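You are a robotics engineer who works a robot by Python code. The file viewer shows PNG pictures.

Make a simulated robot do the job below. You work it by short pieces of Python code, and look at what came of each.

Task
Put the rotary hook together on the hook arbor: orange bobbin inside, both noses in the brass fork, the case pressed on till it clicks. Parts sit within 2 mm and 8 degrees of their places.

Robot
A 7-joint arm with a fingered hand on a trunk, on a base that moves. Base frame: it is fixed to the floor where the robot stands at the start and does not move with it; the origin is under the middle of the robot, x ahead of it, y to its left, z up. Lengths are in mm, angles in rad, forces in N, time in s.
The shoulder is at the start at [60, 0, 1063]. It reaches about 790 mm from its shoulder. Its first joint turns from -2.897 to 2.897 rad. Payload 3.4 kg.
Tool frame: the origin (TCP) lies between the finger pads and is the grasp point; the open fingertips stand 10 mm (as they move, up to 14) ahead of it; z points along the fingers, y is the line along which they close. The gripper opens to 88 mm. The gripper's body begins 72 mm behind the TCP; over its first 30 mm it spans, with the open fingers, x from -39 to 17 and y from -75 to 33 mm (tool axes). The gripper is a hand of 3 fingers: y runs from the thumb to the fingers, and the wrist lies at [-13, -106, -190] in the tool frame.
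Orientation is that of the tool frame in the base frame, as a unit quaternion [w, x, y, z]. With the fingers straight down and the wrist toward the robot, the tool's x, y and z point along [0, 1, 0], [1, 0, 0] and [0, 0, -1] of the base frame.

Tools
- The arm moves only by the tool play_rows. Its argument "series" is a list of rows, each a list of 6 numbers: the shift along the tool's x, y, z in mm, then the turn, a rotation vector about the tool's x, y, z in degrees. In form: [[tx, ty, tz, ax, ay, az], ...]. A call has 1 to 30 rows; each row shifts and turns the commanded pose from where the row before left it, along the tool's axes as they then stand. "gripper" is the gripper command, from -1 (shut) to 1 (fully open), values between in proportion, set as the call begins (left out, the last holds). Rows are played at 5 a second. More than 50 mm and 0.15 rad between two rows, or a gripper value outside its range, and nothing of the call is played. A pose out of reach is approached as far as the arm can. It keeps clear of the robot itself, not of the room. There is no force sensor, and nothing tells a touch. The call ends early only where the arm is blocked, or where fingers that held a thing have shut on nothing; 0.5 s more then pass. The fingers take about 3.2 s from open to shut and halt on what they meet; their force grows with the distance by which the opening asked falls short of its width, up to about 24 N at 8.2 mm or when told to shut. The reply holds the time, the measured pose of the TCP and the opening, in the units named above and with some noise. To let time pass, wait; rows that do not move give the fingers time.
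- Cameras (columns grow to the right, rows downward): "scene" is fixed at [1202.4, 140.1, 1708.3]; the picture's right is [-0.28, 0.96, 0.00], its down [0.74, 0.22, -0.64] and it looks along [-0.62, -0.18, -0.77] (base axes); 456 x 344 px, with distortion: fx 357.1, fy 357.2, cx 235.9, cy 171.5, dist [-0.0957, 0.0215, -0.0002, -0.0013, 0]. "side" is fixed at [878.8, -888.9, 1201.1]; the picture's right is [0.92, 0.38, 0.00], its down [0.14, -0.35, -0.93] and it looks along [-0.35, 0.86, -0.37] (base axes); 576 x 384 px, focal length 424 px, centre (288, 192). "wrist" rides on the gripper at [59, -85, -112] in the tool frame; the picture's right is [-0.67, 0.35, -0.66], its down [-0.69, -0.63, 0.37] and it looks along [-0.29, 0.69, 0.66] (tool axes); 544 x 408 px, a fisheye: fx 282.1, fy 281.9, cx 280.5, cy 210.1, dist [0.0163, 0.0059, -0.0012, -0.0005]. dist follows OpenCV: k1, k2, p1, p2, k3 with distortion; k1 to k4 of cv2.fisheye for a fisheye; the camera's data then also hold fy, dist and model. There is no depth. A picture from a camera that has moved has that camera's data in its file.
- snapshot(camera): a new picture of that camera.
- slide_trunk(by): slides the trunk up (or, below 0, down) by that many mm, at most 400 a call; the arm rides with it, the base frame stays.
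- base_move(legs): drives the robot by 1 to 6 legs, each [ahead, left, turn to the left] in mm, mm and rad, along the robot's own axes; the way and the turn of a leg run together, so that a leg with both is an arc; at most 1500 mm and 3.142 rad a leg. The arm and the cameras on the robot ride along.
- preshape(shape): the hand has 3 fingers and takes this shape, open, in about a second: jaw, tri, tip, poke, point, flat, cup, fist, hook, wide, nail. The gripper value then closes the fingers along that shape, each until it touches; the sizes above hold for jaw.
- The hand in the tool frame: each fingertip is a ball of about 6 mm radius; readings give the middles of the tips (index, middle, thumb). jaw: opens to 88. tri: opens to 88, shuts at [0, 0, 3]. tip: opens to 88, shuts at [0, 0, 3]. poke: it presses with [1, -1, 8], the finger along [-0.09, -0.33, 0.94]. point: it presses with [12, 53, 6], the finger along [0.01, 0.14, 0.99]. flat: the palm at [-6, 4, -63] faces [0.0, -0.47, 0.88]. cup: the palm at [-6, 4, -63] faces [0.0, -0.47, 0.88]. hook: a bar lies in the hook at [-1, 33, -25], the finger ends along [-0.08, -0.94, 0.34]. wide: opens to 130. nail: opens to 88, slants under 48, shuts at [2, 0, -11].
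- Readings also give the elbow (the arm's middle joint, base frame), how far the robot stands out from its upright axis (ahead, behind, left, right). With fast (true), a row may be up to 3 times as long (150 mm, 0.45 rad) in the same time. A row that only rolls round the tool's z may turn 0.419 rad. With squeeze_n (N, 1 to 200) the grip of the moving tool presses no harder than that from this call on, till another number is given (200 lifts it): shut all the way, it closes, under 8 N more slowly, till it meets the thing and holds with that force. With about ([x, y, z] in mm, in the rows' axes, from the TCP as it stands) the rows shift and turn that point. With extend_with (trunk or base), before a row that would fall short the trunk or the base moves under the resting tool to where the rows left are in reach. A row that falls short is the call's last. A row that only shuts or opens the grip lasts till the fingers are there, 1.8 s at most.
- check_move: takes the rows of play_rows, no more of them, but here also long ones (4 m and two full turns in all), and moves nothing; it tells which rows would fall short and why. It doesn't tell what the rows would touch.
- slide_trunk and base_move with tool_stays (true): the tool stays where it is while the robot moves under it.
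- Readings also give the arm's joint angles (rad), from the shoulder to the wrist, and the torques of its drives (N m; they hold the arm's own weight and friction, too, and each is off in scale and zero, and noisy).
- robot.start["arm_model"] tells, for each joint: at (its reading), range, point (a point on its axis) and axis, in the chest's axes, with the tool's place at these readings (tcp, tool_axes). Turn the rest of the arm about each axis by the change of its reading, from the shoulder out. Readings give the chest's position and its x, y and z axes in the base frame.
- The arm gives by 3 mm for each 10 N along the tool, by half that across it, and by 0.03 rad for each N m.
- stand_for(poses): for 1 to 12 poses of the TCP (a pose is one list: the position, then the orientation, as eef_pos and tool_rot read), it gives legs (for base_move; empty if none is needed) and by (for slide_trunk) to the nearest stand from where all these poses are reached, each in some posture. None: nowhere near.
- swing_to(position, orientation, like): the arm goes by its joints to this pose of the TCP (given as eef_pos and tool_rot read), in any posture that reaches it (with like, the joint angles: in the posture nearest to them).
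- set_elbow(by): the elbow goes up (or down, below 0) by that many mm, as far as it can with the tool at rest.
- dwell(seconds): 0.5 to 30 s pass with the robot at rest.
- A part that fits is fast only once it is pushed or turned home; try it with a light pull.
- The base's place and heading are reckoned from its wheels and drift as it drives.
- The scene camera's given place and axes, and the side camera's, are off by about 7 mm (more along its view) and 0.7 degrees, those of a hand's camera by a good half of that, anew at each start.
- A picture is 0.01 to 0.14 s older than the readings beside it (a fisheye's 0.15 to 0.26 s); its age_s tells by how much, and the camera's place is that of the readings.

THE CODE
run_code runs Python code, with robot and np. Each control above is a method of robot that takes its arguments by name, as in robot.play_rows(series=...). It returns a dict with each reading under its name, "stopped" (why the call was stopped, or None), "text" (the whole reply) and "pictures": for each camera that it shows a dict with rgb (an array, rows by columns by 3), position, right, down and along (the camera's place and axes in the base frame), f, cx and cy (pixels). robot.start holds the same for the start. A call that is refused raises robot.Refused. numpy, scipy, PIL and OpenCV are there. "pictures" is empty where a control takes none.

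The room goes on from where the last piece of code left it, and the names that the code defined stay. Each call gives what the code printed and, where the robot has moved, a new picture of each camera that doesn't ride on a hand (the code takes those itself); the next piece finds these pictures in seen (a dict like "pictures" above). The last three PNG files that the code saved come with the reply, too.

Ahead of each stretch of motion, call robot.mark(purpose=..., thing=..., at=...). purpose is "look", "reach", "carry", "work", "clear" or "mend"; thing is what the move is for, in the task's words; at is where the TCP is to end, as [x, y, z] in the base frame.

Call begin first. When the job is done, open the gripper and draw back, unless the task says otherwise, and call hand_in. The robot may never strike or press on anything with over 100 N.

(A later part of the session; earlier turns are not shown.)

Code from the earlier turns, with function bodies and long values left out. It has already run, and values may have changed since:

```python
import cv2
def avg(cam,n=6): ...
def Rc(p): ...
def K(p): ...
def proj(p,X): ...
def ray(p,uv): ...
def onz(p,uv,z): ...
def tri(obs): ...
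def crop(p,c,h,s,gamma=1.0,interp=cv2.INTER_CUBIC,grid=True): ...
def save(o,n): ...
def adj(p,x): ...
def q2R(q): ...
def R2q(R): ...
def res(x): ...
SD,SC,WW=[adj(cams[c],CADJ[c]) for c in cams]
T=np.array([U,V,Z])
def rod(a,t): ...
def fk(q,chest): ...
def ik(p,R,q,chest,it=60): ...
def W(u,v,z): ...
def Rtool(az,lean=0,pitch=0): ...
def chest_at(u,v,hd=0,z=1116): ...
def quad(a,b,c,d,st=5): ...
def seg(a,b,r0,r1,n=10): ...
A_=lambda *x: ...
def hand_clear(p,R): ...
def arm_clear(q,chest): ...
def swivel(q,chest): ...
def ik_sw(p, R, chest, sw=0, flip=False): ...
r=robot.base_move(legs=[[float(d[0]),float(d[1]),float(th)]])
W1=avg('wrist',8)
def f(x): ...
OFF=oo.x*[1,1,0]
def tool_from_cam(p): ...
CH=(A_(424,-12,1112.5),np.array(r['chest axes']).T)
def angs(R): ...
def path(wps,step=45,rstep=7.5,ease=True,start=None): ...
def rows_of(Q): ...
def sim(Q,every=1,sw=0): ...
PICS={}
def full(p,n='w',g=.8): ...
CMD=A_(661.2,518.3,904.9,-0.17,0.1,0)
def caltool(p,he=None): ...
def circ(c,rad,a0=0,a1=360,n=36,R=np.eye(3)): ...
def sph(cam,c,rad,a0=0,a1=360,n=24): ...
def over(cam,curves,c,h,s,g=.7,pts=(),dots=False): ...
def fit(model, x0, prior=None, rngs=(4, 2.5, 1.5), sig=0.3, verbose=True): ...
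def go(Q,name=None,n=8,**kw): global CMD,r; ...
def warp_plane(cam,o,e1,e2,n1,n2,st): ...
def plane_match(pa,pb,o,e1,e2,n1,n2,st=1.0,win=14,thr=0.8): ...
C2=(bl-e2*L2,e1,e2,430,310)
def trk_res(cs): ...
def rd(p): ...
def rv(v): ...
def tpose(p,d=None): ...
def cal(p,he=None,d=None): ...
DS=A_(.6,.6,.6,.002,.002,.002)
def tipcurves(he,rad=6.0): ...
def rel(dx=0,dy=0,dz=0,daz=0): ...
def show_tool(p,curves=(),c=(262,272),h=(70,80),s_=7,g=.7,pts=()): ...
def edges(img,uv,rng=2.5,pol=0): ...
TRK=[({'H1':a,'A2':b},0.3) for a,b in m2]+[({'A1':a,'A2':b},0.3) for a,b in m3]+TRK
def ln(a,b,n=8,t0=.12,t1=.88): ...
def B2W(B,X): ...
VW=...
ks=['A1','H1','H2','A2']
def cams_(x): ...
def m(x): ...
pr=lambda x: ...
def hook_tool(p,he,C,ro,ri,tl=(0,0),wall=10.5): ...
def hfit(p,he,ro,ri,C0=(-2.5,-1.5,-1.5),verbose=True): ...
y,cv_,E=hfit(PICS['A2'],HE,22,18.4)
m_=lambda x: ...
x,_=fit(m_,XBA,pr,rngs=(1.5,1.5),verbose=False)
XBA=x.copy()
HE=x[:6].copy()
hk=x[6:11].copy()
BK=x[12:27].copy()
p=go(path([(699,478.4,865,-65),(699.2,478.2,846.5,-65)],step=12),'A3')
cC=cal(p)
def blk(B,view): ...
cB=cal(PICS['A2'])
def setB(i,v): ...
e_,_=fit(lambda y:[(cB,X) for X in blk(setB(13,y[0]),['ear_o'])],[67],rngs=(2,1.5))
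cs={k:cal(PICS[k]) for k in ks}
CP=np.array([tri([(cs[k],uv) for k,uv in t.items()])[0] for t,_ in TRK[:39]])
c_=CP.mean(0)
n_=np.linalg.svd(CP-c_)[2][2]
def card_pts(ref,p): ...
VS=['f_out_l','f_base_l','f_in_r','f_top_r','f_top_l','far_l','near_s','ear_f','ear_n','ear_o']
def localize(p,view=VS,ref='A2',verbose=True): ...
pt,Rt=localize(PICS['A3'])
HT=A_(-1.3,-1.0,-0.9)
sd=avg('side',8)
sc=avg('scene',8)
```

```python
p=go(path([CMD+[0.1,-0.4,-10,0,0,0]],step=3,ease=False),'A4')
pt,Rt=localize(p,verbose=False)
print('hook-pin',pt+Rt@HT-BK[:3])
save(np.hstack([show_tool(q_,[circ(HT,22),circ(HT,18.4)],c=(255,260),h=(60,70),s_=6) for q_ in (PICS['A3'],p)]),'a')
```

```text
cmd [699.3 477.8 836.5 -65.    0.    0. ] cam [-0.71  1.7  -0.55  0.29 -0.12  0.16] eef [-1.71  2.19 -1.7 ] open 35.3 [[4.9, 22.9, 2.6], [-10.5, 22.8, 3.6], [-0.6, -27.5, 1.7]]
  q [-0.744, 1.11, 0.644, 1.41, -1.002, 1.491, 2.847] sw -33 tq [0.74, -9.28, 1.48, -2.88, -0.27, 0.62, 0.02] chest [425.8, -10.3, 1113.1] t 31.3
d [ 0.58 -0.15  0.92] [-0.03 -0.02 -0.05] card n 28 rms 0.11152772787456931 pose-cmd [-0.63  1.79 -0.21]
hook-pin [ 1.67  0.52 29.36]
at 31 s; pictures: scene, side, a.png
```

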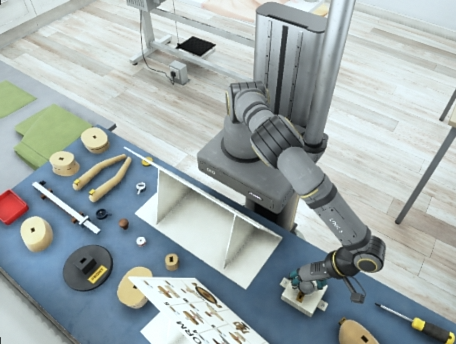

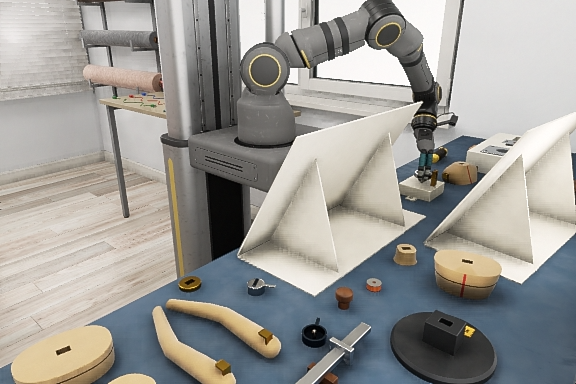

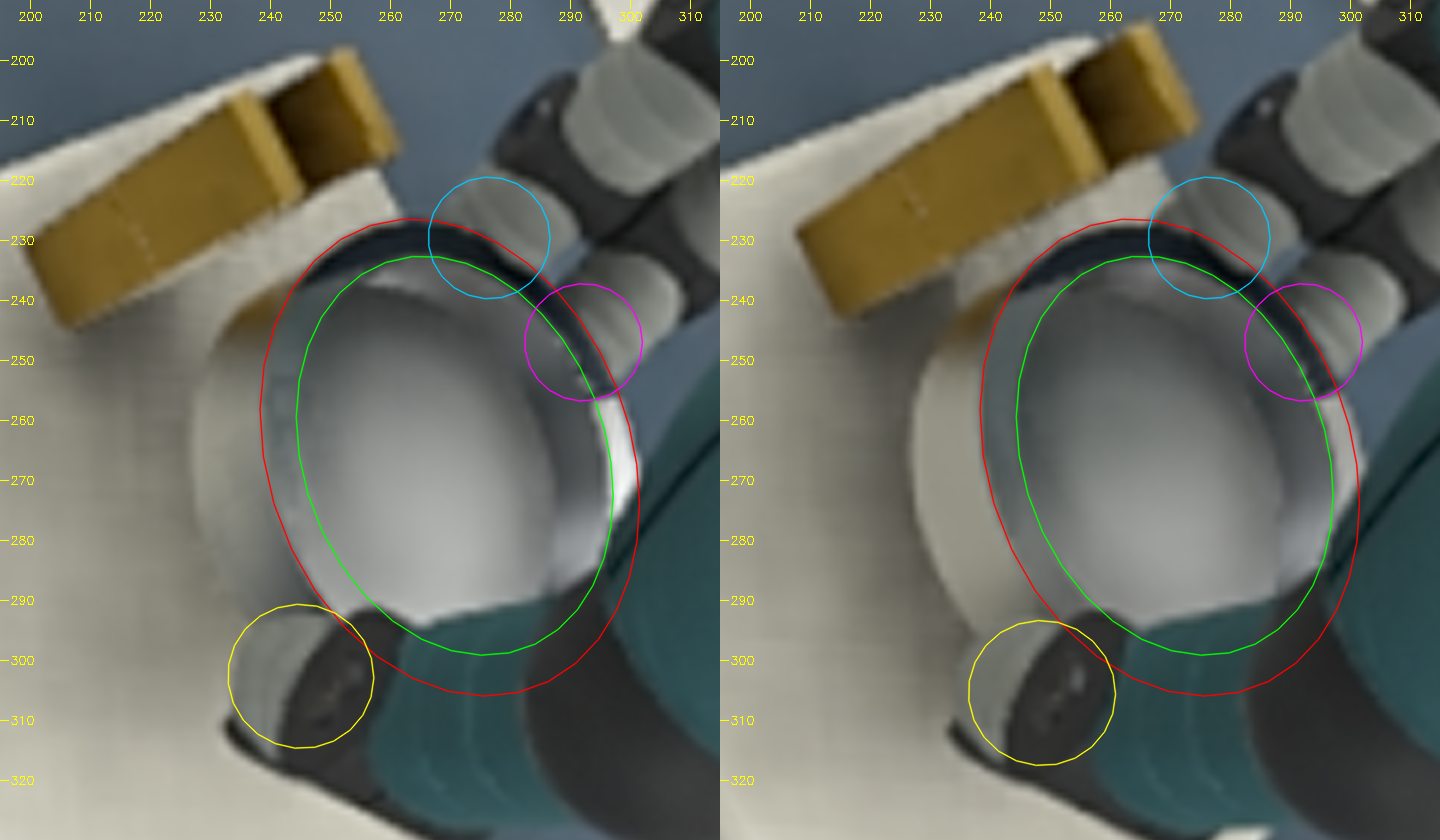

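```python
p=go(path([CMD+[-1.0,-0.3,-8,0,0,0]],step=3,ease=False),'A5')
pt,Rt=localize(p,verbose=False)
print('hook-pin',pt+Rt@HT-BK[:3])
save(np.hstack([show_tool(q_,[circ(HT,22),circ(HT,18.4)],c=(255,260),h=(60,70),s_=6) for q_ in (PICS['A4'],p)]),'a')
def force(a,b):
    qa=np.array(b['r']['joint angles']);pc,Rn,P,A=fk(qa,CH);J=np.cross(A,pc-P)
    dt=np.array(b['r']['joint torques'])-a['r']['joint torques']
    return T@np.linalg.lstsq(J/1000,dt,rcond=None)[0]
print('push force',force(PICS['A3'],PICS['A4']),force(PICS['A3'],p))
save(np.hstack([crop(avg('side',8),(423,174),20,16),crop(avg('scene',8),(305,285),20,16)]),'b')
```

```text
cmd [698.3 477.5 828.5 -65.    0.    0. ] cam [-1.    1.3   2.56  0.12 -0.23  0.21] eef [-1.54  1.24  1.5 ] open 35.5 [[4.5, 22.0, 2.2], [-9.8, 21.9, 3.6], [-0.6, -27.5, 1.7]]
  q [-0.747, 1.121, 0.637, 1.41, -1.005, 1.48, 2.854] sw -33 tq [0.86, -7.94, 1.23, -2.27, -0.11, 0.34, -0.05] chest [425.6, -10.3, 1113.2] t 32.6
d [ 0.88 -0.08  0.09] [-0.03 -0.08  0.09] card n 24 rms 0.11068728391363003 pose-cmd [-0.39  1.19  2.12]
hook-pin [ 0.9  -0.38 23.68]
push force [ 1.02 -0.2  -0.69] [ 0.88 -0.55 -3.78]
at 33 s; pictures: scene, side, a.png, b.png
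```

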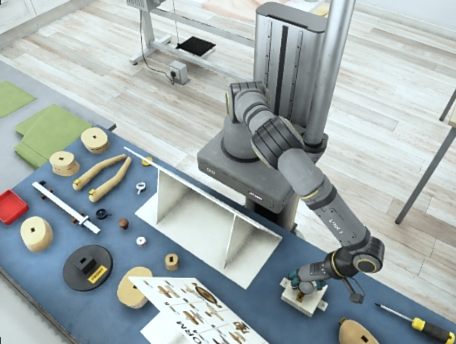

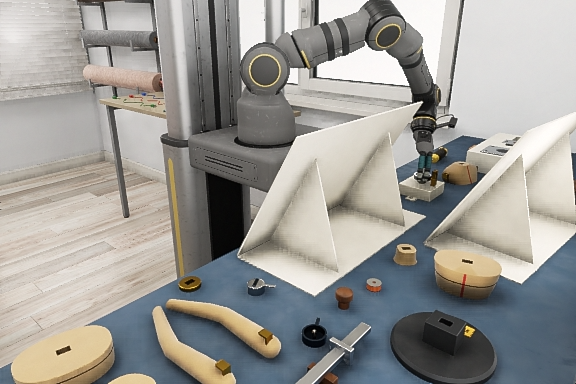

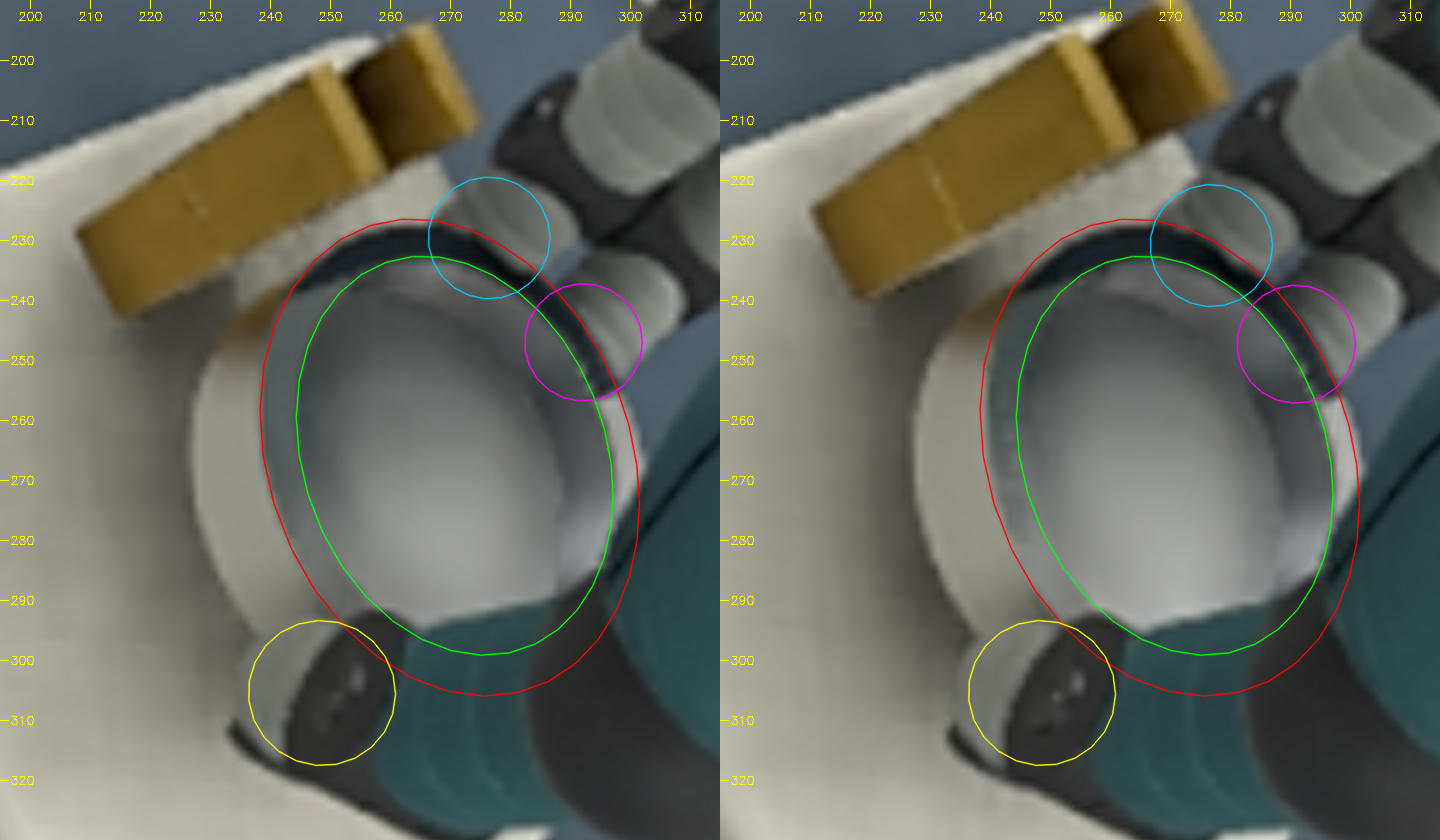

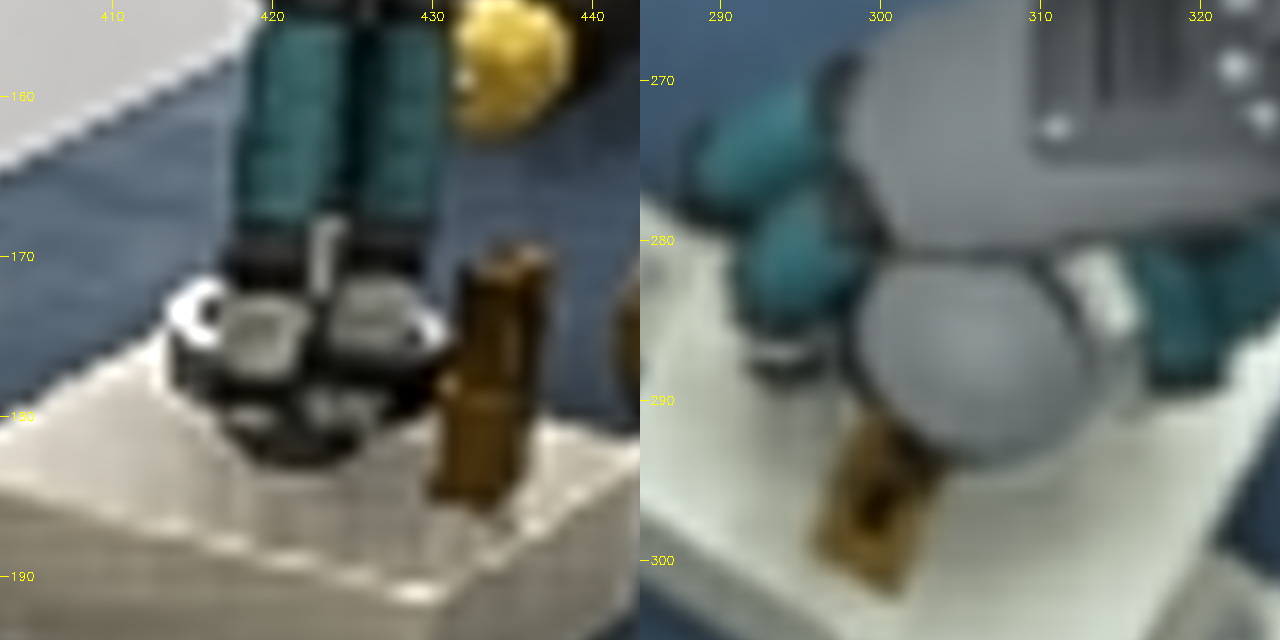

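```python
def ortho(cam,u0,u1,v0,v1,z,sc=3,g=.7):
    im,_=warp_plane(cam,A_(u1,v1,z),A_(0,-1,0),A_(-1,0,0),int((v1-v0)*sc),int((u1-u0)*sc),1/sc)
    o=(255*(im.clip(0,255)/255)**g).astype(np.uint8);st=20 if sc<8 else 10
    for v in range(int(np.ceil(v0/st)*st),int(v1),st): x=int((v1-v)*sc);cv2.line(o,(x,0),(x,8),(255,255,0));cv2.putText(o,str(v),(x-14,20),0,.4,(255,255,0))
    for u in range(int(np.ceil(u0/st)*st),int(u1),st): y=int((u1-u)*sc);cv2.line(o,(0,y),(8,y),(255,255,0));cv2.putText(o,str(u),(10,y+4),0,.4,(255,255,0))
    return o
cW1=cal(W1)
save(ortho(cW1,600,960,-260,160,791),'a')
for n,uv in [('case',(104.1,342.3)),('case nose',(106.1,321.5)),('basket',(163.5,286.4)),('basket nose',(145.3,282.7)),('bobbin',(93.3,224.6))]: print(n,onz(cW1,uv,791))
Q=path([(698,477.5,880,-65),(715,465,1030,-50),(770,350,1130,-25),(800,130,1140,0),(822,-80,1120,30),(832,-146,1000,46),(832,-147,850,46)],step=48)
print(len(Q));sim(Q,2,-30);sim(Q[16:],2,35);print(robot.check_move(series=rows_of(Q))['text'])
```

```text
case [ 686.09 -127.69  791.  ]
case nose [ 716.68 -110.29  791.  ]
basket [ 835.08 -155.27  791.  ]
basket nose [ 817.35 -124.25  791.  ]
bobbin [830.06  15.13 791.  ]
25
0 [698. 478. 852. -65.   0.   0.] [-0.76  1.05  0.61  1.43 -0.94  1.49  2.82] ('fing', 96)
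2 [702. 475. 946. -61.   0.   0.] [-0.67  0.84  0.73  1.5  -0.92  1.62  2.7 ] ('fing', 75)
4 [ 717.  463. 1038.  -49.    0.    0.] [-0.48  0.64  0.94  1.57 -0.98  1.69  2.42] ('fing', 67)
6 [ 749.  407. 1105.  -35.    0.    0.] [ 0.08  0.48  1.38  1.75 -1.05  1.63  2.08] ('fing', 94)
8 [ 776.  323. 1133.  -21.    0.    0.] [-2.2  -0.47 -1.12  2.   -1.08  1.43  1.7 ] ('fing', 89)
10 [ 789.  231. 1138.  -11.    0.    0.] [-1.47 -0.59 -0.74  2.19 -1.    1.16  1.25] ('fing', 95)
12 [ 799.  137. 1140.   -1.    0.    0.] [-0.92 -0.63 -0.66  2.23 -0.71  0.87  0.57] ('fing', 99)
14 [ 809.   44. 1137.   11.    0.    0.] [-0.71 -0.53 -0.9   2.1  -0.21  0.78 -0.33] ('fing', 99)
16 [ 818.  -49. 1127.   25.    0.    0.] [ 2.07  0.45  1.62  1.82  0.09  0.95 -1.  ] ('fing', 94)
18 [ 828. -118. 1082.   39.    0.    0.] [ 1.58  0.59  1.01  1.52  0.15  1.14 -1.42] ('fing', 101)
20 [ 832. -146.  993.   46.    0.    0.] [ 1.4   0.78  0.78  1.43  0.14  1.11 -1.65] ('cam', 95)
22 [ 832. -147.  899.   46.    0.    0.] [ 1.33  0.95  0.66  1.46  0.15  0.94 -1.77] ('cam', 73)
24 [ 832. -147.  850.   46.    0.    0.] [ 1.29  1.05  0.6   1.42  0.15  0.87 -1.84] ('cam', 77)
0 [ 818.  -49. 1127.   25.    0.    0.] [-0.6   0.52 -1.65  1.81  1.18  1.45 -1.69] ('fing', 94)
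2 [ 828. -118. 1082.   39.    0.    0.] [ 0.06  0.64 -1.11  1.52  1.19  1.59 -1.97] ('fing', 101)
4 [ 832. -146.  993.   46.    0.    0.] [ 0.29  0.83 -0.88  1.43  1.22  1.54 -2.18] ('cam', 95)
6 [ 832. -147.  899.   46.    0.    0.] [ 0.36  0.99 -0.76  1.46  1.3   1.4  -2.31] ('cam', 73)
8 [ 832. -147.  850.   46.    0.    0.] [ 0.41  1.09 -0.69  1.42  1.35  1.33 -2.37] ('fore', 52)
every row is in reach
fingertips at the last pose, as now bent (base frame): [[751.0, -400.0, 844.0], [758.0, -414.0, 844.0], [710.0, -428.0, 845.0]]
at 33 s; pictures: scene, side, a.png
```

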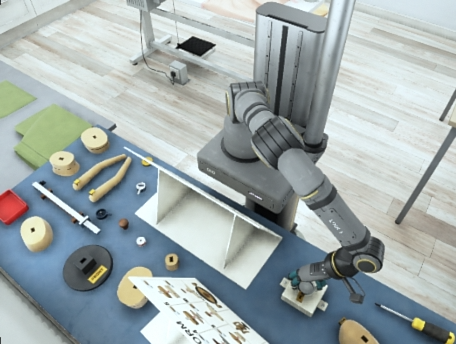

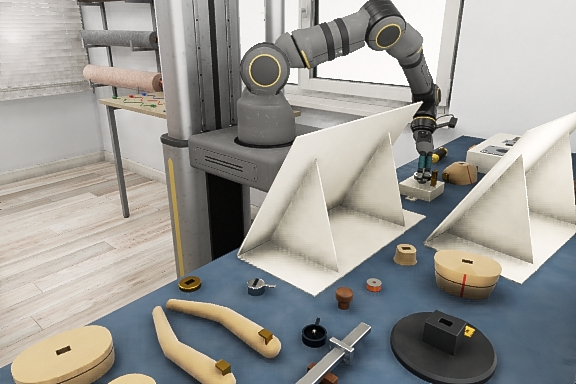

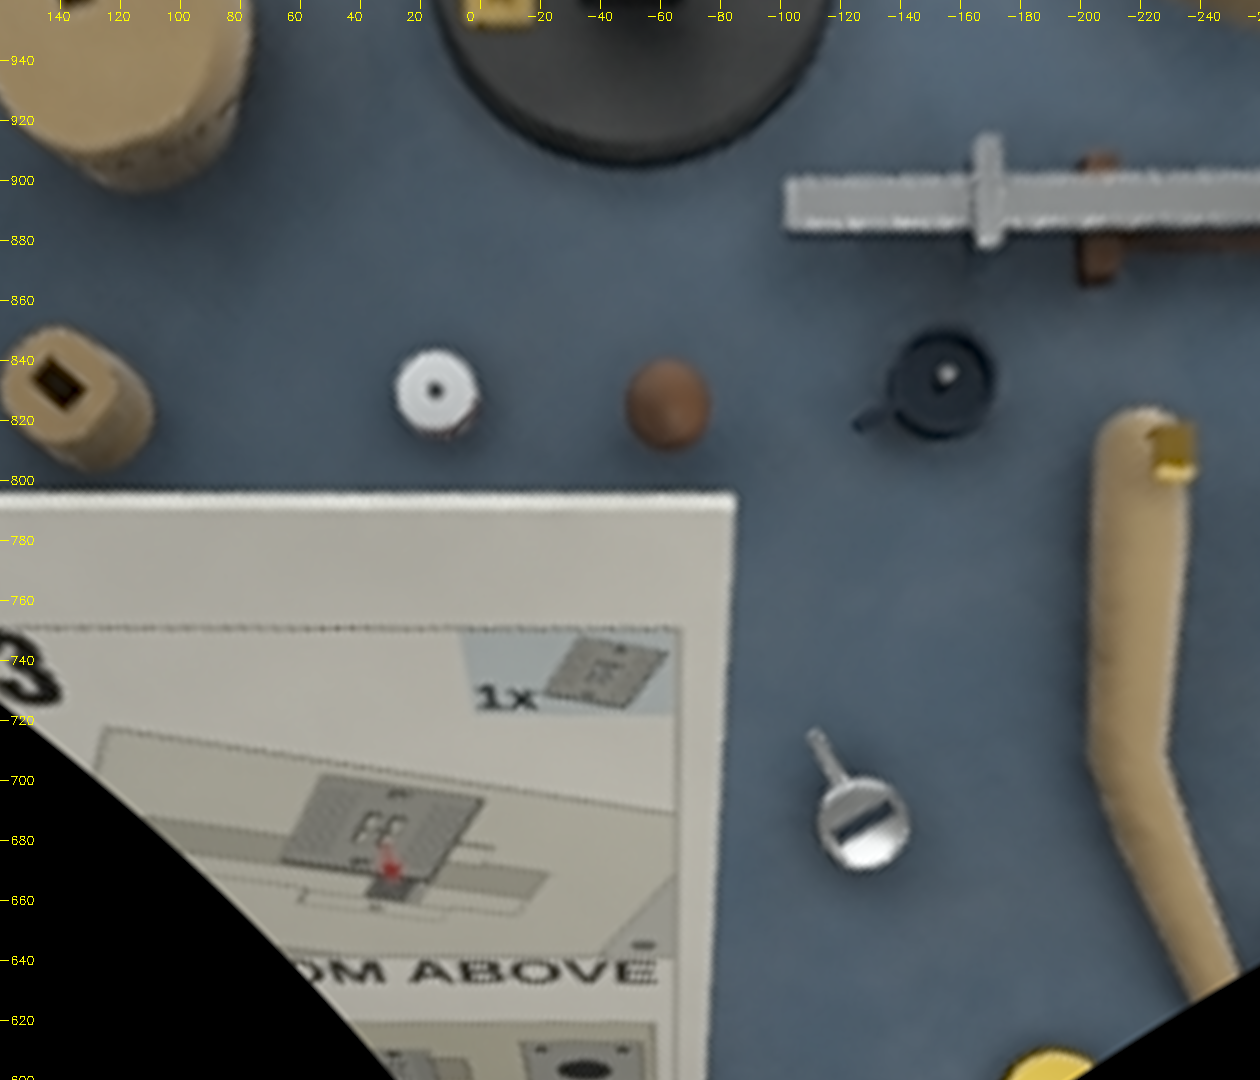

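```python
robot.mark(purpose='clear',thing='rotary hook body',at=[float(x) for x in W(698,477.5,880)])
p=go([CMD+[0,0,2,0,0,0]]*4,'A6',gripper=0.25)
pt,Rt=localize(p,verbose=False)
c=cal(p);save(over(c,[circ(BK[:3]+[0,0,23.7],22),circ(BK[:3]+[0,0,23.7],18.4)],(255,260),(60,70),7),'a')
if r['opening']>50:
    robot.mark(purpose='reach',thing='basket of the rotary hook',at=[float(x) for x in W(833,-154,792)])
    Q=path([(698,477.5,880,-65),(715,465,1030,-50),(770,350,1130,-25),(800,130,1140,0),(822,-80,1120,30),(833,-150,1000,46),(833,-152,860,46)],step=48)
    p=go(Q,'B1');full(p)
    c=cal(p);save(over(c,[circ((833,-154,792),17.5)],proj(c,(833,-154,790))[0],50,10,.5),'b')
```

```text
cmd [698.3 477.5 830.5 -65.    0.    0. ] cam [-0.96  1.26 -0.61  0.22 -0.11  0.13] eef [-0.56 -0.32 -1.  ] open 55.1 [[5.0, 32.8, 2.1], [-9.9, 33.4, 2.6], [0.2, -33.8, 3.1]]
  q [-0.747, 1.119, 0.637, 1.415, -1.005, 1.478, 2.855] sw -33 tq [0.26, -9.25, 1.98, -2.57, -0.08, 0.57, -0.01] chest [425.9, -10.3, 1113.1] t 34.3
d [-0.09  0.12  0.38] [-0.02 -0.07  0.  ] card n 24 rms 0.08332832778327916 pose-cmd [-0.85  0.59 -0.42]
cmd [ 833. -152.  860.   46.    0.    0.] cam [-2.91  3.15 -1.44  0.26  0.14  0.05] eef [-2.38  3.77 -2.3 ] open 55.3 [[5.0, 32.8, 2.1], [-9.0, 33.9, 2.8], [0.2, -33.8, 3.1]]
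  q [0.391, 1.086, -0.728, 1.428, 1.36, 1.365, -2.374] sw 36 tq [0.37, -8.94, -2.51, -2.87, 0.19, 0.5, -0.03] chest [426.1, -13.0, 1111.4] t 41.2
at 41 s; pictures: scene, side, a.png, w.png, b.png
```

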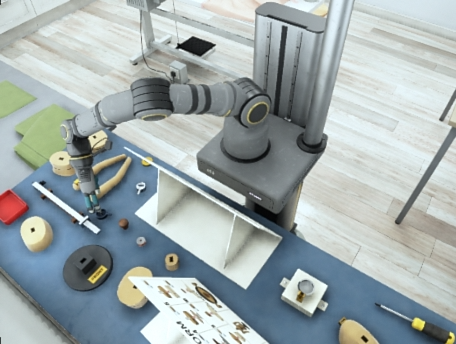

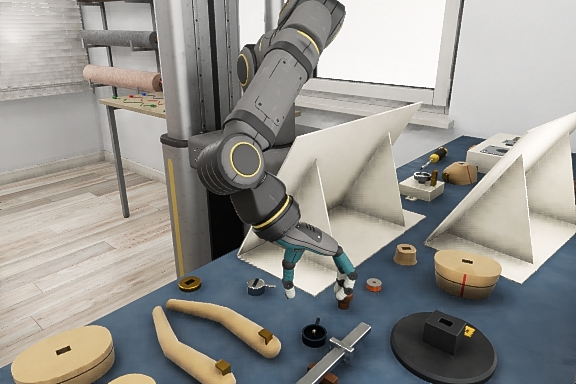

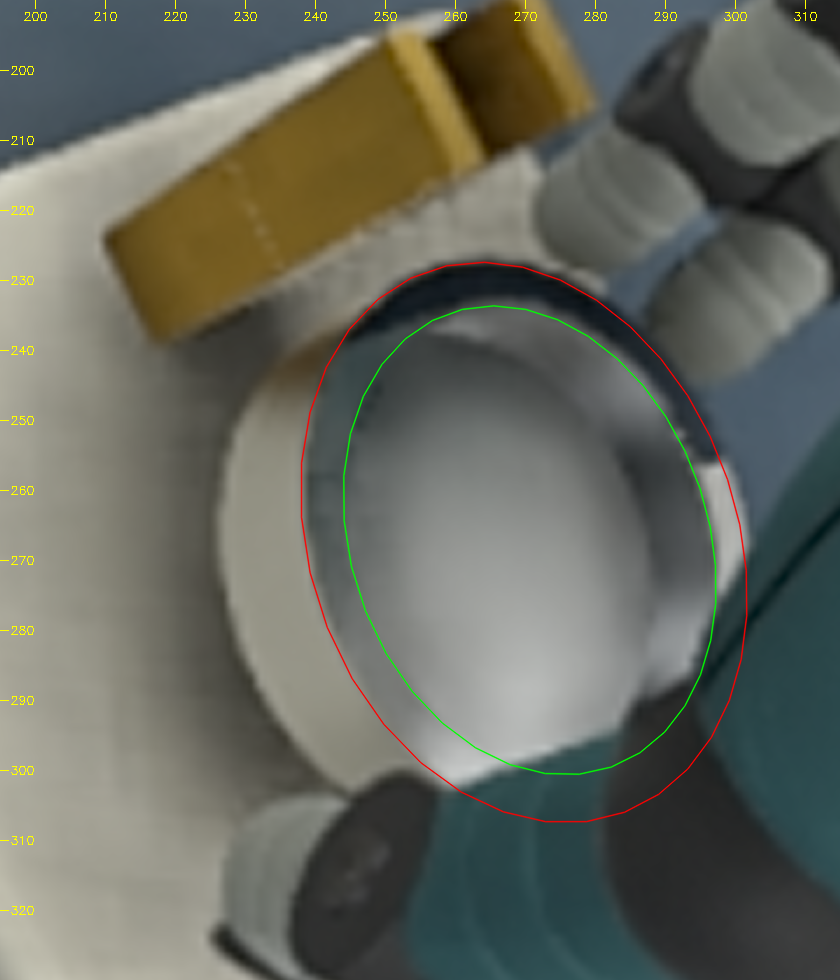

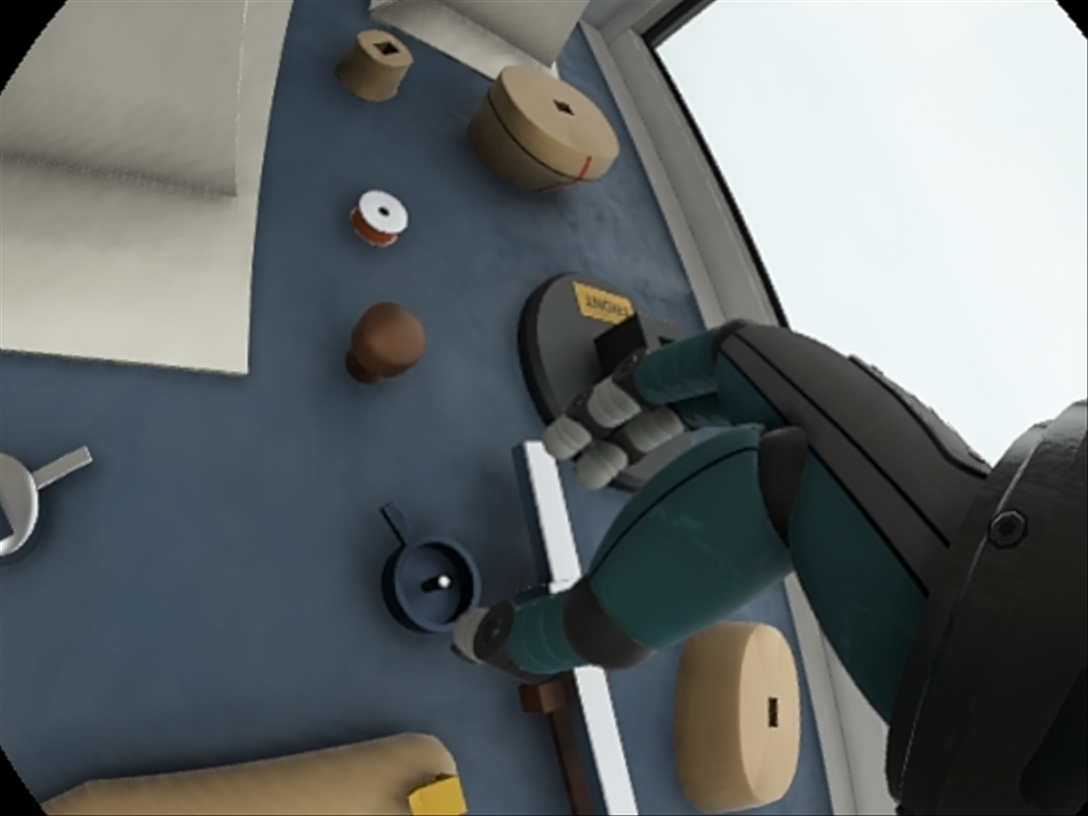

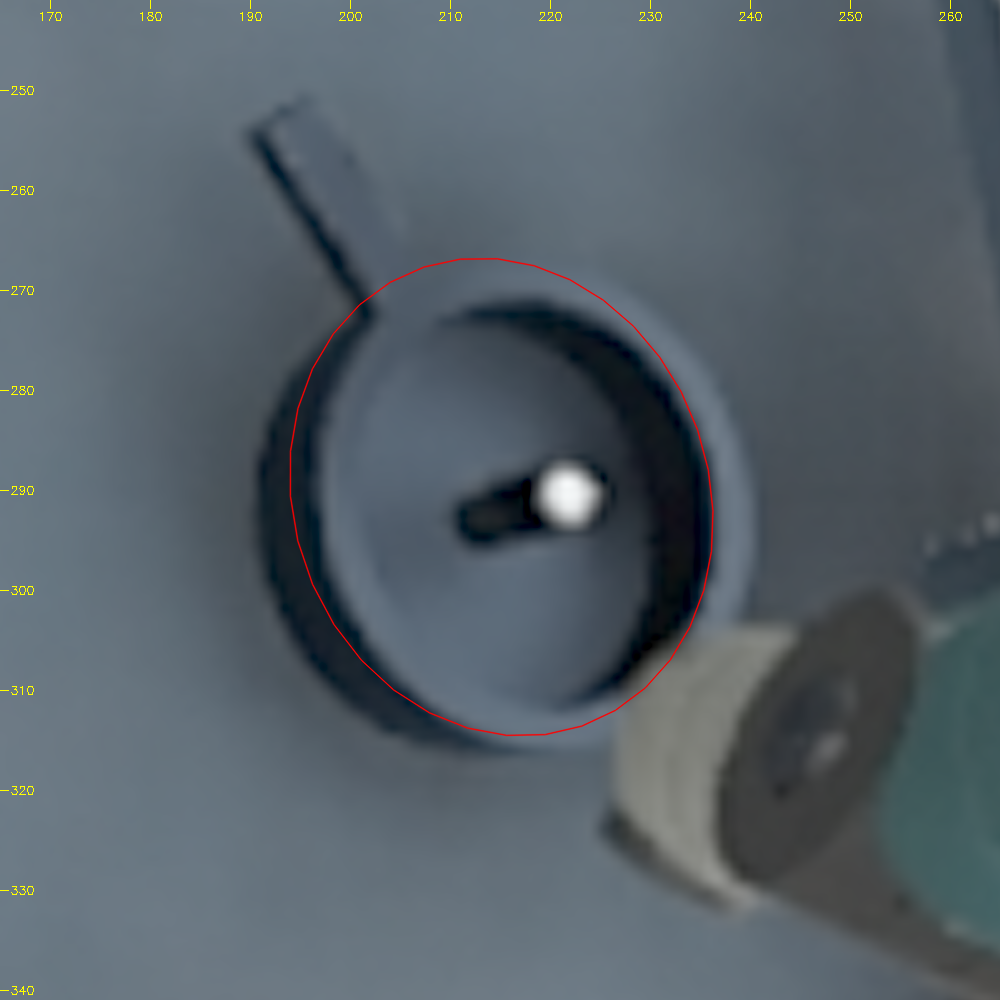

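```python
PICS['W1']=W1
cB1=cal(PICS['B1']);print(cB1['position'])
for n,a,b in [('post',(163.5,286.4),(221.7,290.5)),('bobbin',(93.3,224.6),(191.7,105.5)),('neck',(49.6,175),(192.8,23.3)),('chest',(102.3,139.3),(281.5,53))]: print(n,tri([(cW1,a),(cB1,b)]))
# y: u,v,z0,ro,ri,h,tf,hp,az,nl,nw,nt,rp
def bask(cam,y,R=np.eye(3),ca=171,parts=None):
    C=y[:3];ro,ri,h,tf,hp,az,nl,nw,nt,rp=y[3:13];up=R[:,2]
    Rn=R@rod([0,0,1],np.radians(az));N=lambda X:X@Rn.T+C
    D={'top_near':(circ(C+h*up,ro,ca-35,ca+70,16,R),-1),'bot_near':(circ(C,ro,ca-35,ca+70,16,R),1),'in_far':(circ(C+h*up,ri,ca+150,ca+250,14,R),1),'floor_far':(circ(C+tf*up,ri,ca+150,ca+230,10,R),-1),
       'top_far':(circ(C+h*up,ro,ca+165,ca+205,8,R),-1),'post':(circ(C+hp*up,rp,0,330,12,R),-1),
       'nose_tl':(N(ln((ro+2,nw,h),(nl,nw,h))),0),'nose_bl':(N(ln((ro+2,nw,h-nt),(nl,nw,h-nt))),0),'nose_tr':(N(ln((ro+5,-nw,h),(nl,-nw,h))),0),'nose_e':(N(ln((nl,nw,h),(nl,-nw,h),3,.3,.7)),0)}
    return [(cam,D[k][0],0) for k in (parts or D)]
y0=np.r_[onz(cB1,(218.3,291.5),791)[:2],779,17.6,14.8,12,2,17,118,36,2.4,2.5,2.2]
mb=lambda y:bask(cB1,y)
yb,E=fit(mb,y0,lambda y:A_((y[2]-779)/.5,(y[11]-2.5)/.5),rngs=(2,1.2,1))
save(over(cB1,[c[1] for c in mb(yb)],(213,283),40,12,.5,pts=np.vstack(E)),'a')
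save(np.hstack([crop(cB1,(190,108),24,16),crop(cB1,(24,250),(32,32),12)]),'b')
```

```text
[ 728.29 -168.78  969.96]
post (array([ 833.22, -154.55,  798.3 ]), [array([ 0.43, -0.04]), array([-0.96, -0.64])])
bobbin (array([831.57,  15.17, 789.35]), [array([ 0.44, -0.27]), array([-0.96, -0.27])])
neck (array([828.17, 135.33, 804.64]), [array([ 0.33, -0.22]), array([-0.59, -0.16])])
chest (array([944.9 , 121.  , 829.18]), [array([ 0.19, -0.05]), array([-0.26, -0.12])])
fit [ 834.81 -154.89  779.     16.68   16.52   12.52    1.64   18.06  112.97
   14.69    2.82    2.52    1.37] 
 sd [  0.31   0.07   0.5    0.09   0.12   0.24   0.34   0.28   1.22 330.48
   0.14   0.33   0.07] rms px [0.25, 0.26, 0.22, 0.22, 0.2, 0.06, 0.18, 0.1, 0.49, None]
at 41 s; pictures: a.png, b.png
```

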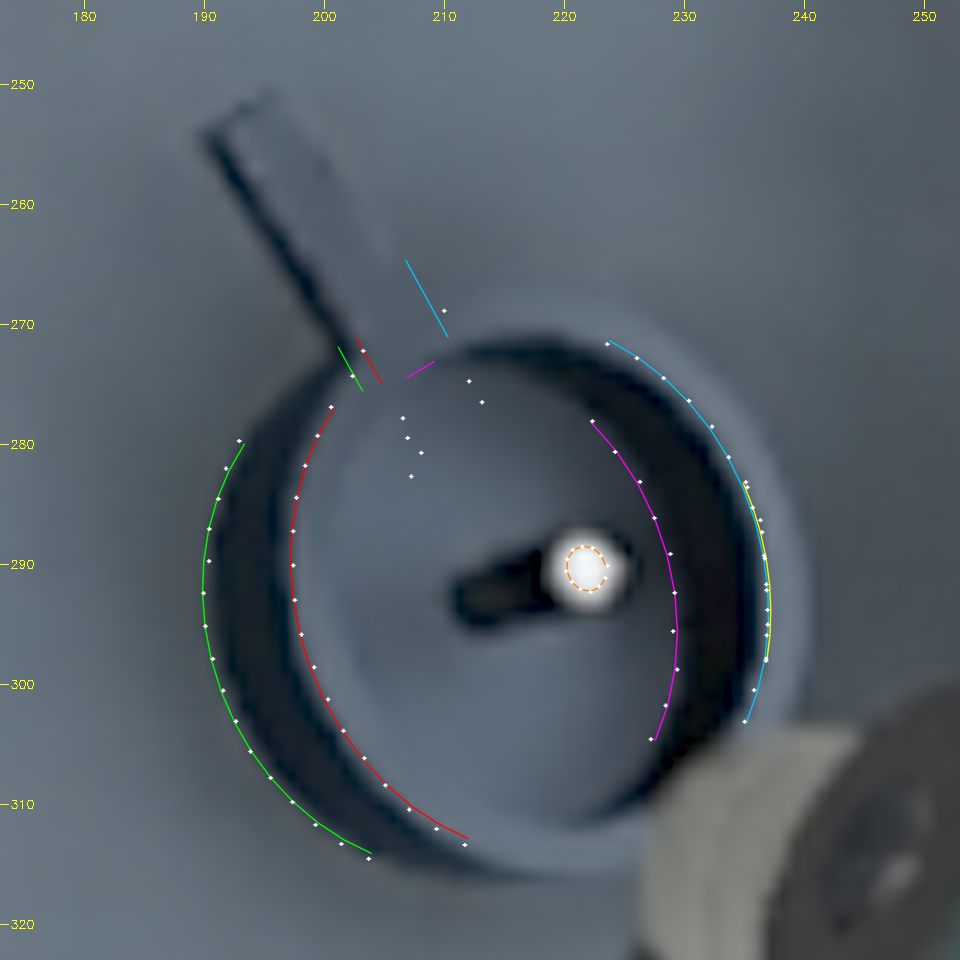

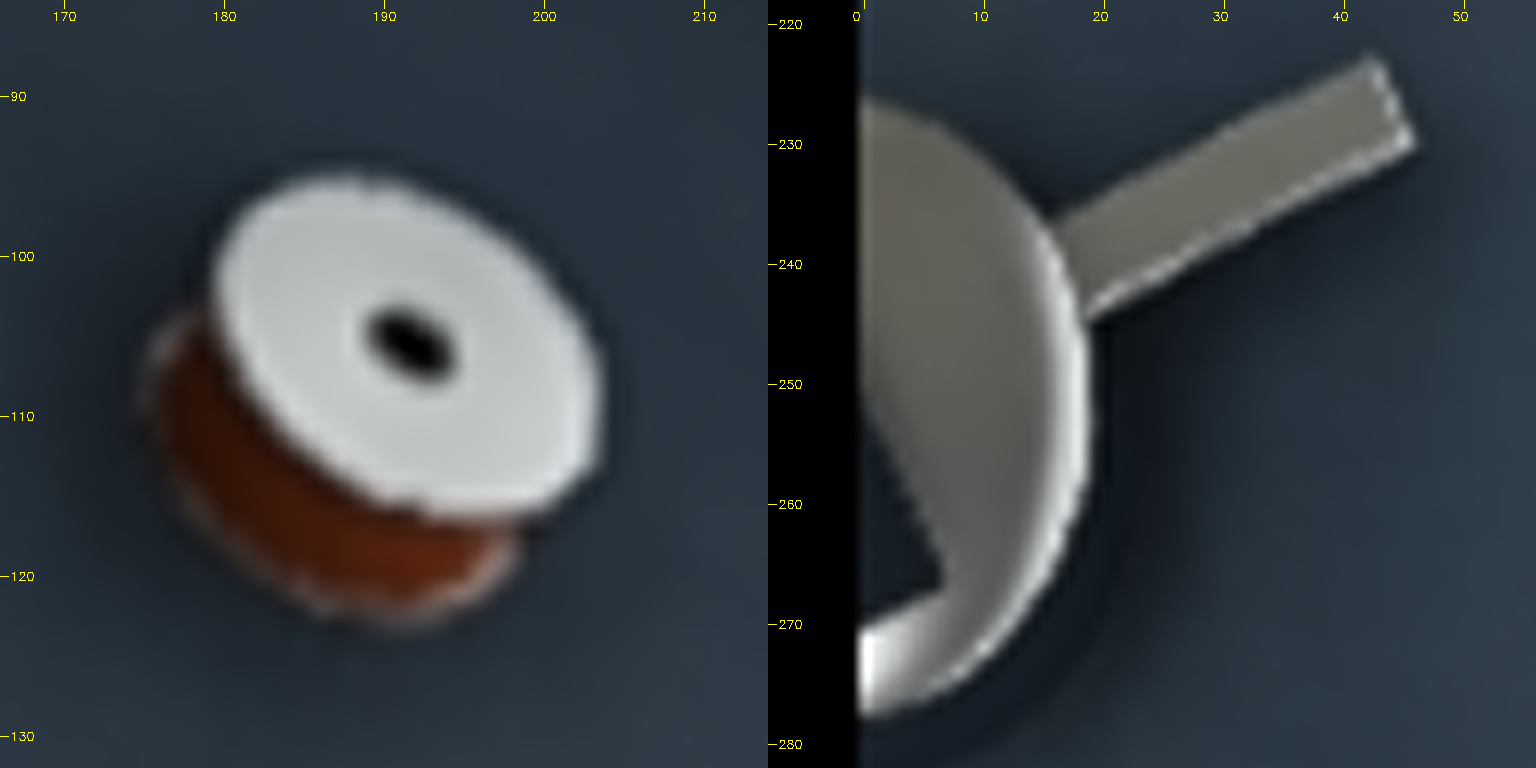

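```python
def bask(cam,y,R=np.eye(3),ca=185,parts=None):
    C=y[:3];ro,ri,h,tf,hp,az,nl,nw,nt,rp=y[3:13];up=R[:,2]
    Rn=R@rod([0,0,1],np.radians(az));N=lambda X:X@Rn.T+C
    D={'top_near':(circ(C+h*up,ro,ca-45,ca+70,16,R),1),'bot_near':(circ(C,ro,ca-45,ca+80,16,R),-1),'in_far':(circ(C+h*up,ri,ca+150,ca+260,14,R),-1),'floor_far':(circ(C+tf*up,ri,ca+150,ca+230,10,R),1),
       'top_far':(circ(C+h*up,ro,ca+165,ca+215,8,R),1),'post':(circ(C+hp*up,rp,0,330,12,R),1),'in_r':(circ(C+h*up,ri,ca+100,ca+115,4,R),-1),
       'nose_tl':(N(ln((ro+2,nw,h),(nl,nw,h))),-1),'nose_bl':(N(ln((ro+2,nw,h-nt),(nl,nw,h-nt))),1),'nose_tr':(N(ln((ro+5,-nw,h),(nl,-nw,h))),-1),'nose_e':(N(ln((nl,nw,h),(nl,-nw,h),3,.3,.7)),1)}
    return [(cam,D[k][0],D[k][1]) for k in (parts or D)]
y0=A_(835.5,-154.9,779,17.6,15.3,12.5,2,18,117,36,2.4,2.5,1.6)
for GAM in (1.0,1.6):
    yb,E=fit(mb,y0,lambda y:A_((y[2]-779)/.5,(y[11]-2.5)/.5,(y[9]-36)/2),rngs=(2,1.2,1))
save(over(cB1,[c[1] for c in mb(yb)],(213,283),40,12,.5,pts=np.vstack(E)),'a')
def bob(cam,y,ca,R=np.eye(3)):
    C=y[:3];ro,h,rh=y[3:6];up=R[:,2]
    return [(cam,circ(C+h*up,ro,0,345,24,R),1),(cam,circ(C+h*up,rh,0,330,12,R),-1),(cam,circ(C,ro,ca-70,ca+70,12,R),1)]
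yo,E=fit(lambda y:bob(cB1,y,240),A_(831,14,779,13,11,3.2),lambda y:A_((y[2]-779)/.5),rngs=(2,1.2,1))
save(over(cB1,[c[1] for c in bob(cB1,yo,240)],(190,108),24,16,pts=np.vstack(E)),'b')
# side camera overlay in the table frame
def fixedT(c,off):
    q=dict(c);q['position']=T@(c['position']+off)
    for k in('right','down','along'): q[k]=T@c[k]
    return q
sdT=fixedT(SD,OFF+[0,0,-3])
o=[]
for uv,ro,h in [((313.8,331.9),17.6,12.5),((373.7,281.7),13,11),((255.4,283.1),15,15.5)]:
    C=onz(sdT,uv,779+h);print(C);o.append(over(sdT,[circ(C,ro),circ(C-[0,0,h],ro)],uv,18,14,.7))
save(np.hstack(o),'c')
```

```text
fit [ 836.7  -154.65  779.01   18.14   15.15   11.56    1.49   14.93  118.24
   36.      2.4     3.47    1.74] 
 sd [0.31 0.07 0.5  0.09 0.1  0.23 0.31 0.29 0.2  2.   0.08 0.24 0.08] rms px [0.15, 0.14, 0.13, 0.22, 0.13, 0.19, 0.38, 0.12, 0.07, 0.41, None]
fit [ 836.37 -154.72  779.01   17.99   15.31   12.16    1.41   15.51  118.19
   36.      2.37    3.79    1.53] 
 sd [0.31 0.07 0.5  0.09 0.1  0.22 0.31 0.28 0.2  2.   0.09 0.25 0.07] rms px [0.13, 0.13, 0.15, 0.21, 0.14, 0.1, 0.31, 0.17, 0.08, 0.41, None]
fit [832.32  14.49 779.    12.65  10.97   2.92] 
 sd [0.3  0.52 0.5  0.09 0.21 0.11] rms px [0.1, 0.11, 0.3]
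[ 832.4  -151.39  791.5 ]
[828.56  17.44 790.  ]
[ 686.49 -124.49  794.5 ]
at 41 s; pictures: a.png, b.png, c.png
```

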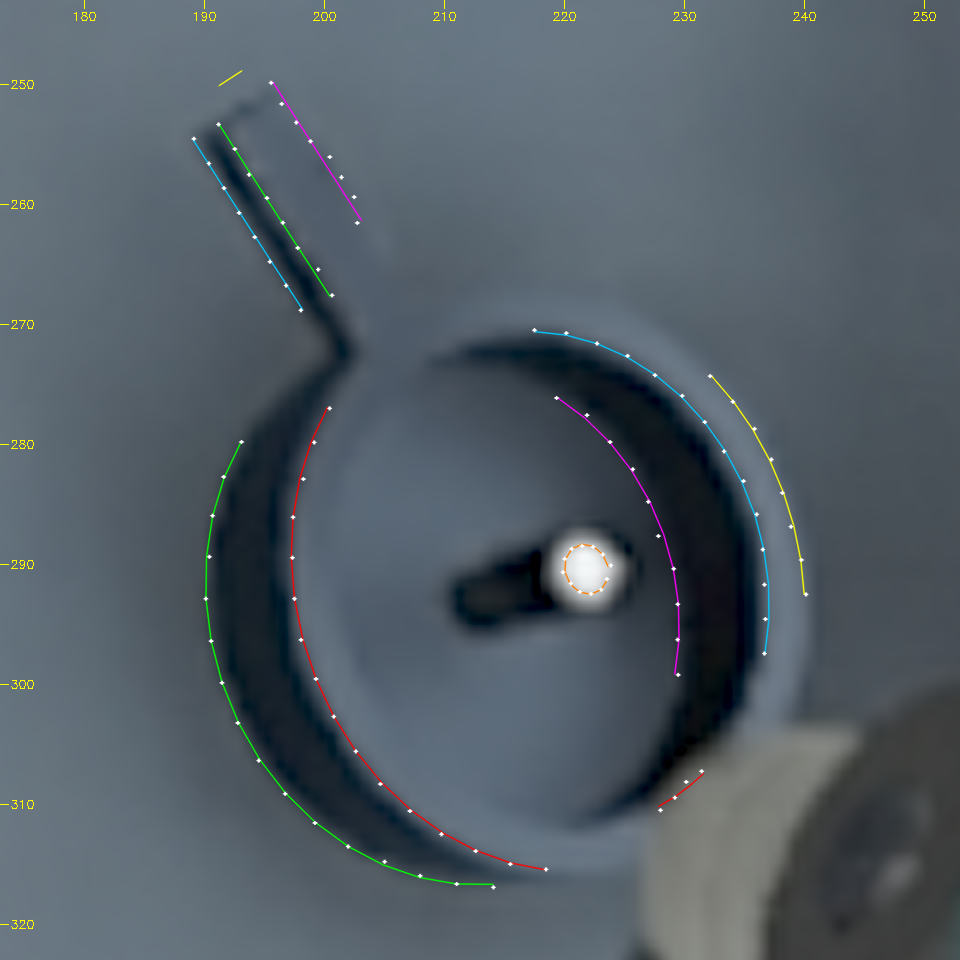

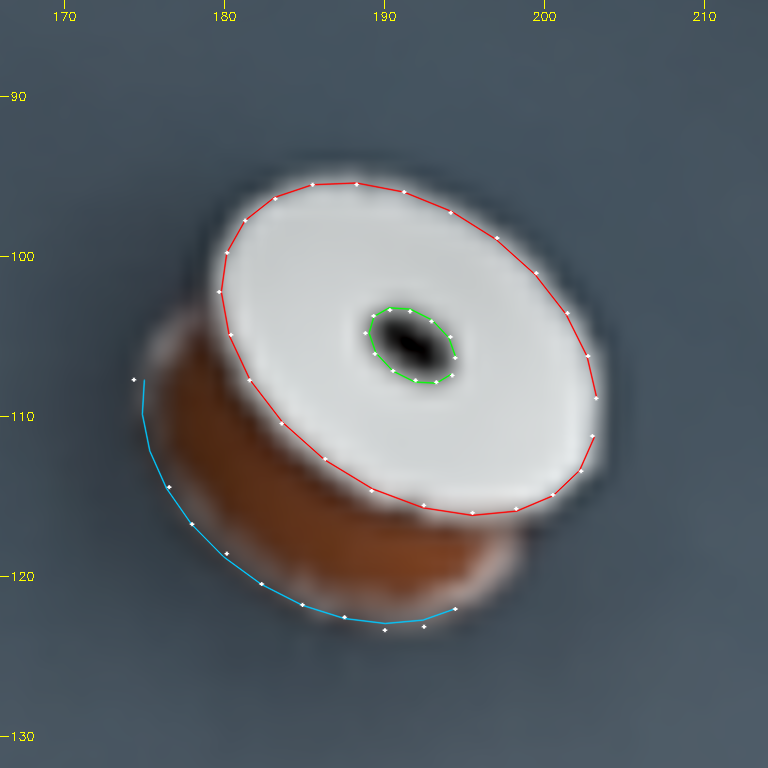

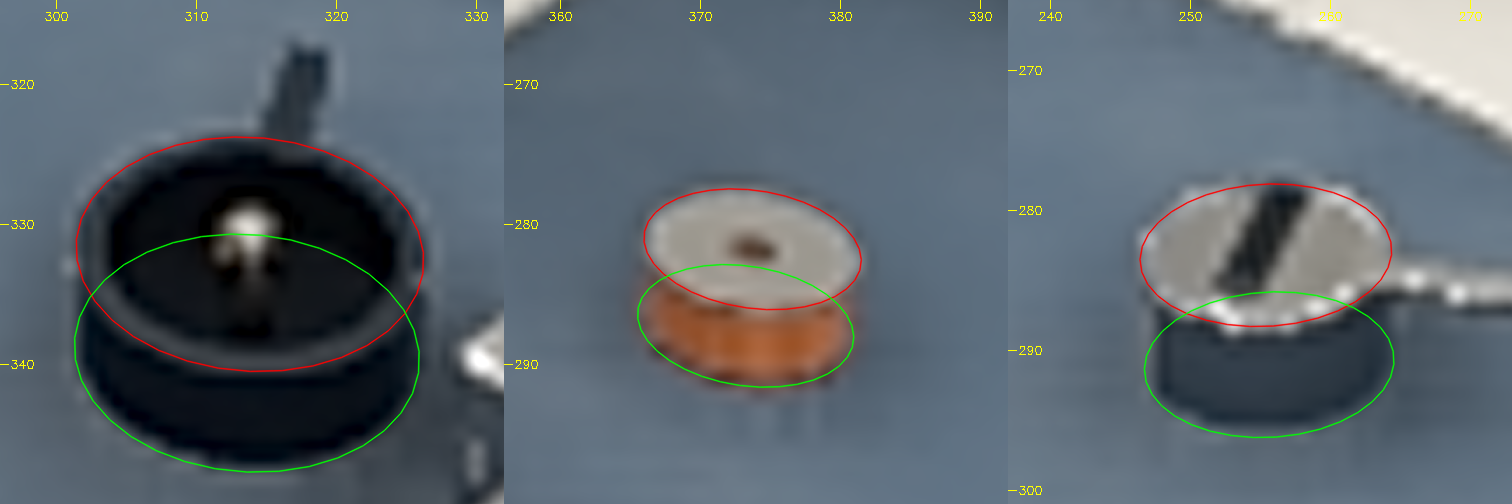

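```python
def aim(target,held,az,p,lean=0,pitch=0):
    pt,Rt=tpose(p);err=pt-p['cmd'][:3]
    return np.r_[A_(*target)-T@Rtool(az,lean,pitch)@A_(*held)-err,az,lean,pitch]
g=aim((836.8,-154.65,778.2+9.3),(-1.5,-1,2.8),52,PICS['B1']);print(g)
Q=path([g+[0,0,25,0,0,0],g],step=22);sim(Q,2,38)
p=go(Q,'B2',gripper=0.05)
cB2=cal(p)
yb1=yb.copy();yb1[:3]=(836.8,-154.65,778.2);yb1[9]=33.5
save(np.hstack([over(cB2,[c[1] for c in bask(cB2,yb1)],(255,260),(60,70),7,.5),show_tool(p,c=(255,260),h=(60,70),s_=7,g=.5)]),'a')
```

```text
[ 838.88 -156.4   792.17   52.      0.      0.  ]
0 [ 835. -154.  851.   48.    0.    0.] [ 0.4   1.14 -0.73  1.36  1.37  1.39 -2.37] ('fore', 52)
2 [ 839. -156.  812.   52.    0.    0.] [ 0.46  1.26 -0.68  1.23  1.36  1.38 -2.41] ('fore', 30)
4 [ 839. -156.  792.   52.    0.    0.] [ 0.48  1.31 -0.66  1.19  1.38  1.36 -2.42] ('fore', 19)
cmd [ 838.88 -156.4   792.17   52.      0.      0.  ] cam [-1.06  2.26 -1.26 -0.06  0.05 -0.11] eef [-1.27  1.93 -2.87] open 46.0 [[4.6, 29.0, 3.1], [-9.3, 29.1, 2.8], [0.1, -30.0, 3.5]]
  q [0.487, 1.297, -0.639, 1.208, 1.36, 1.34, -2.428] sw 36 tq [0.19, -8.64, -1.94, -1.92, 0.01, 0.14, -0.03] chest [425.9, -12.9, 1111.5] t 43.0
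at 43 s; pictures: scene, side, a.png
```

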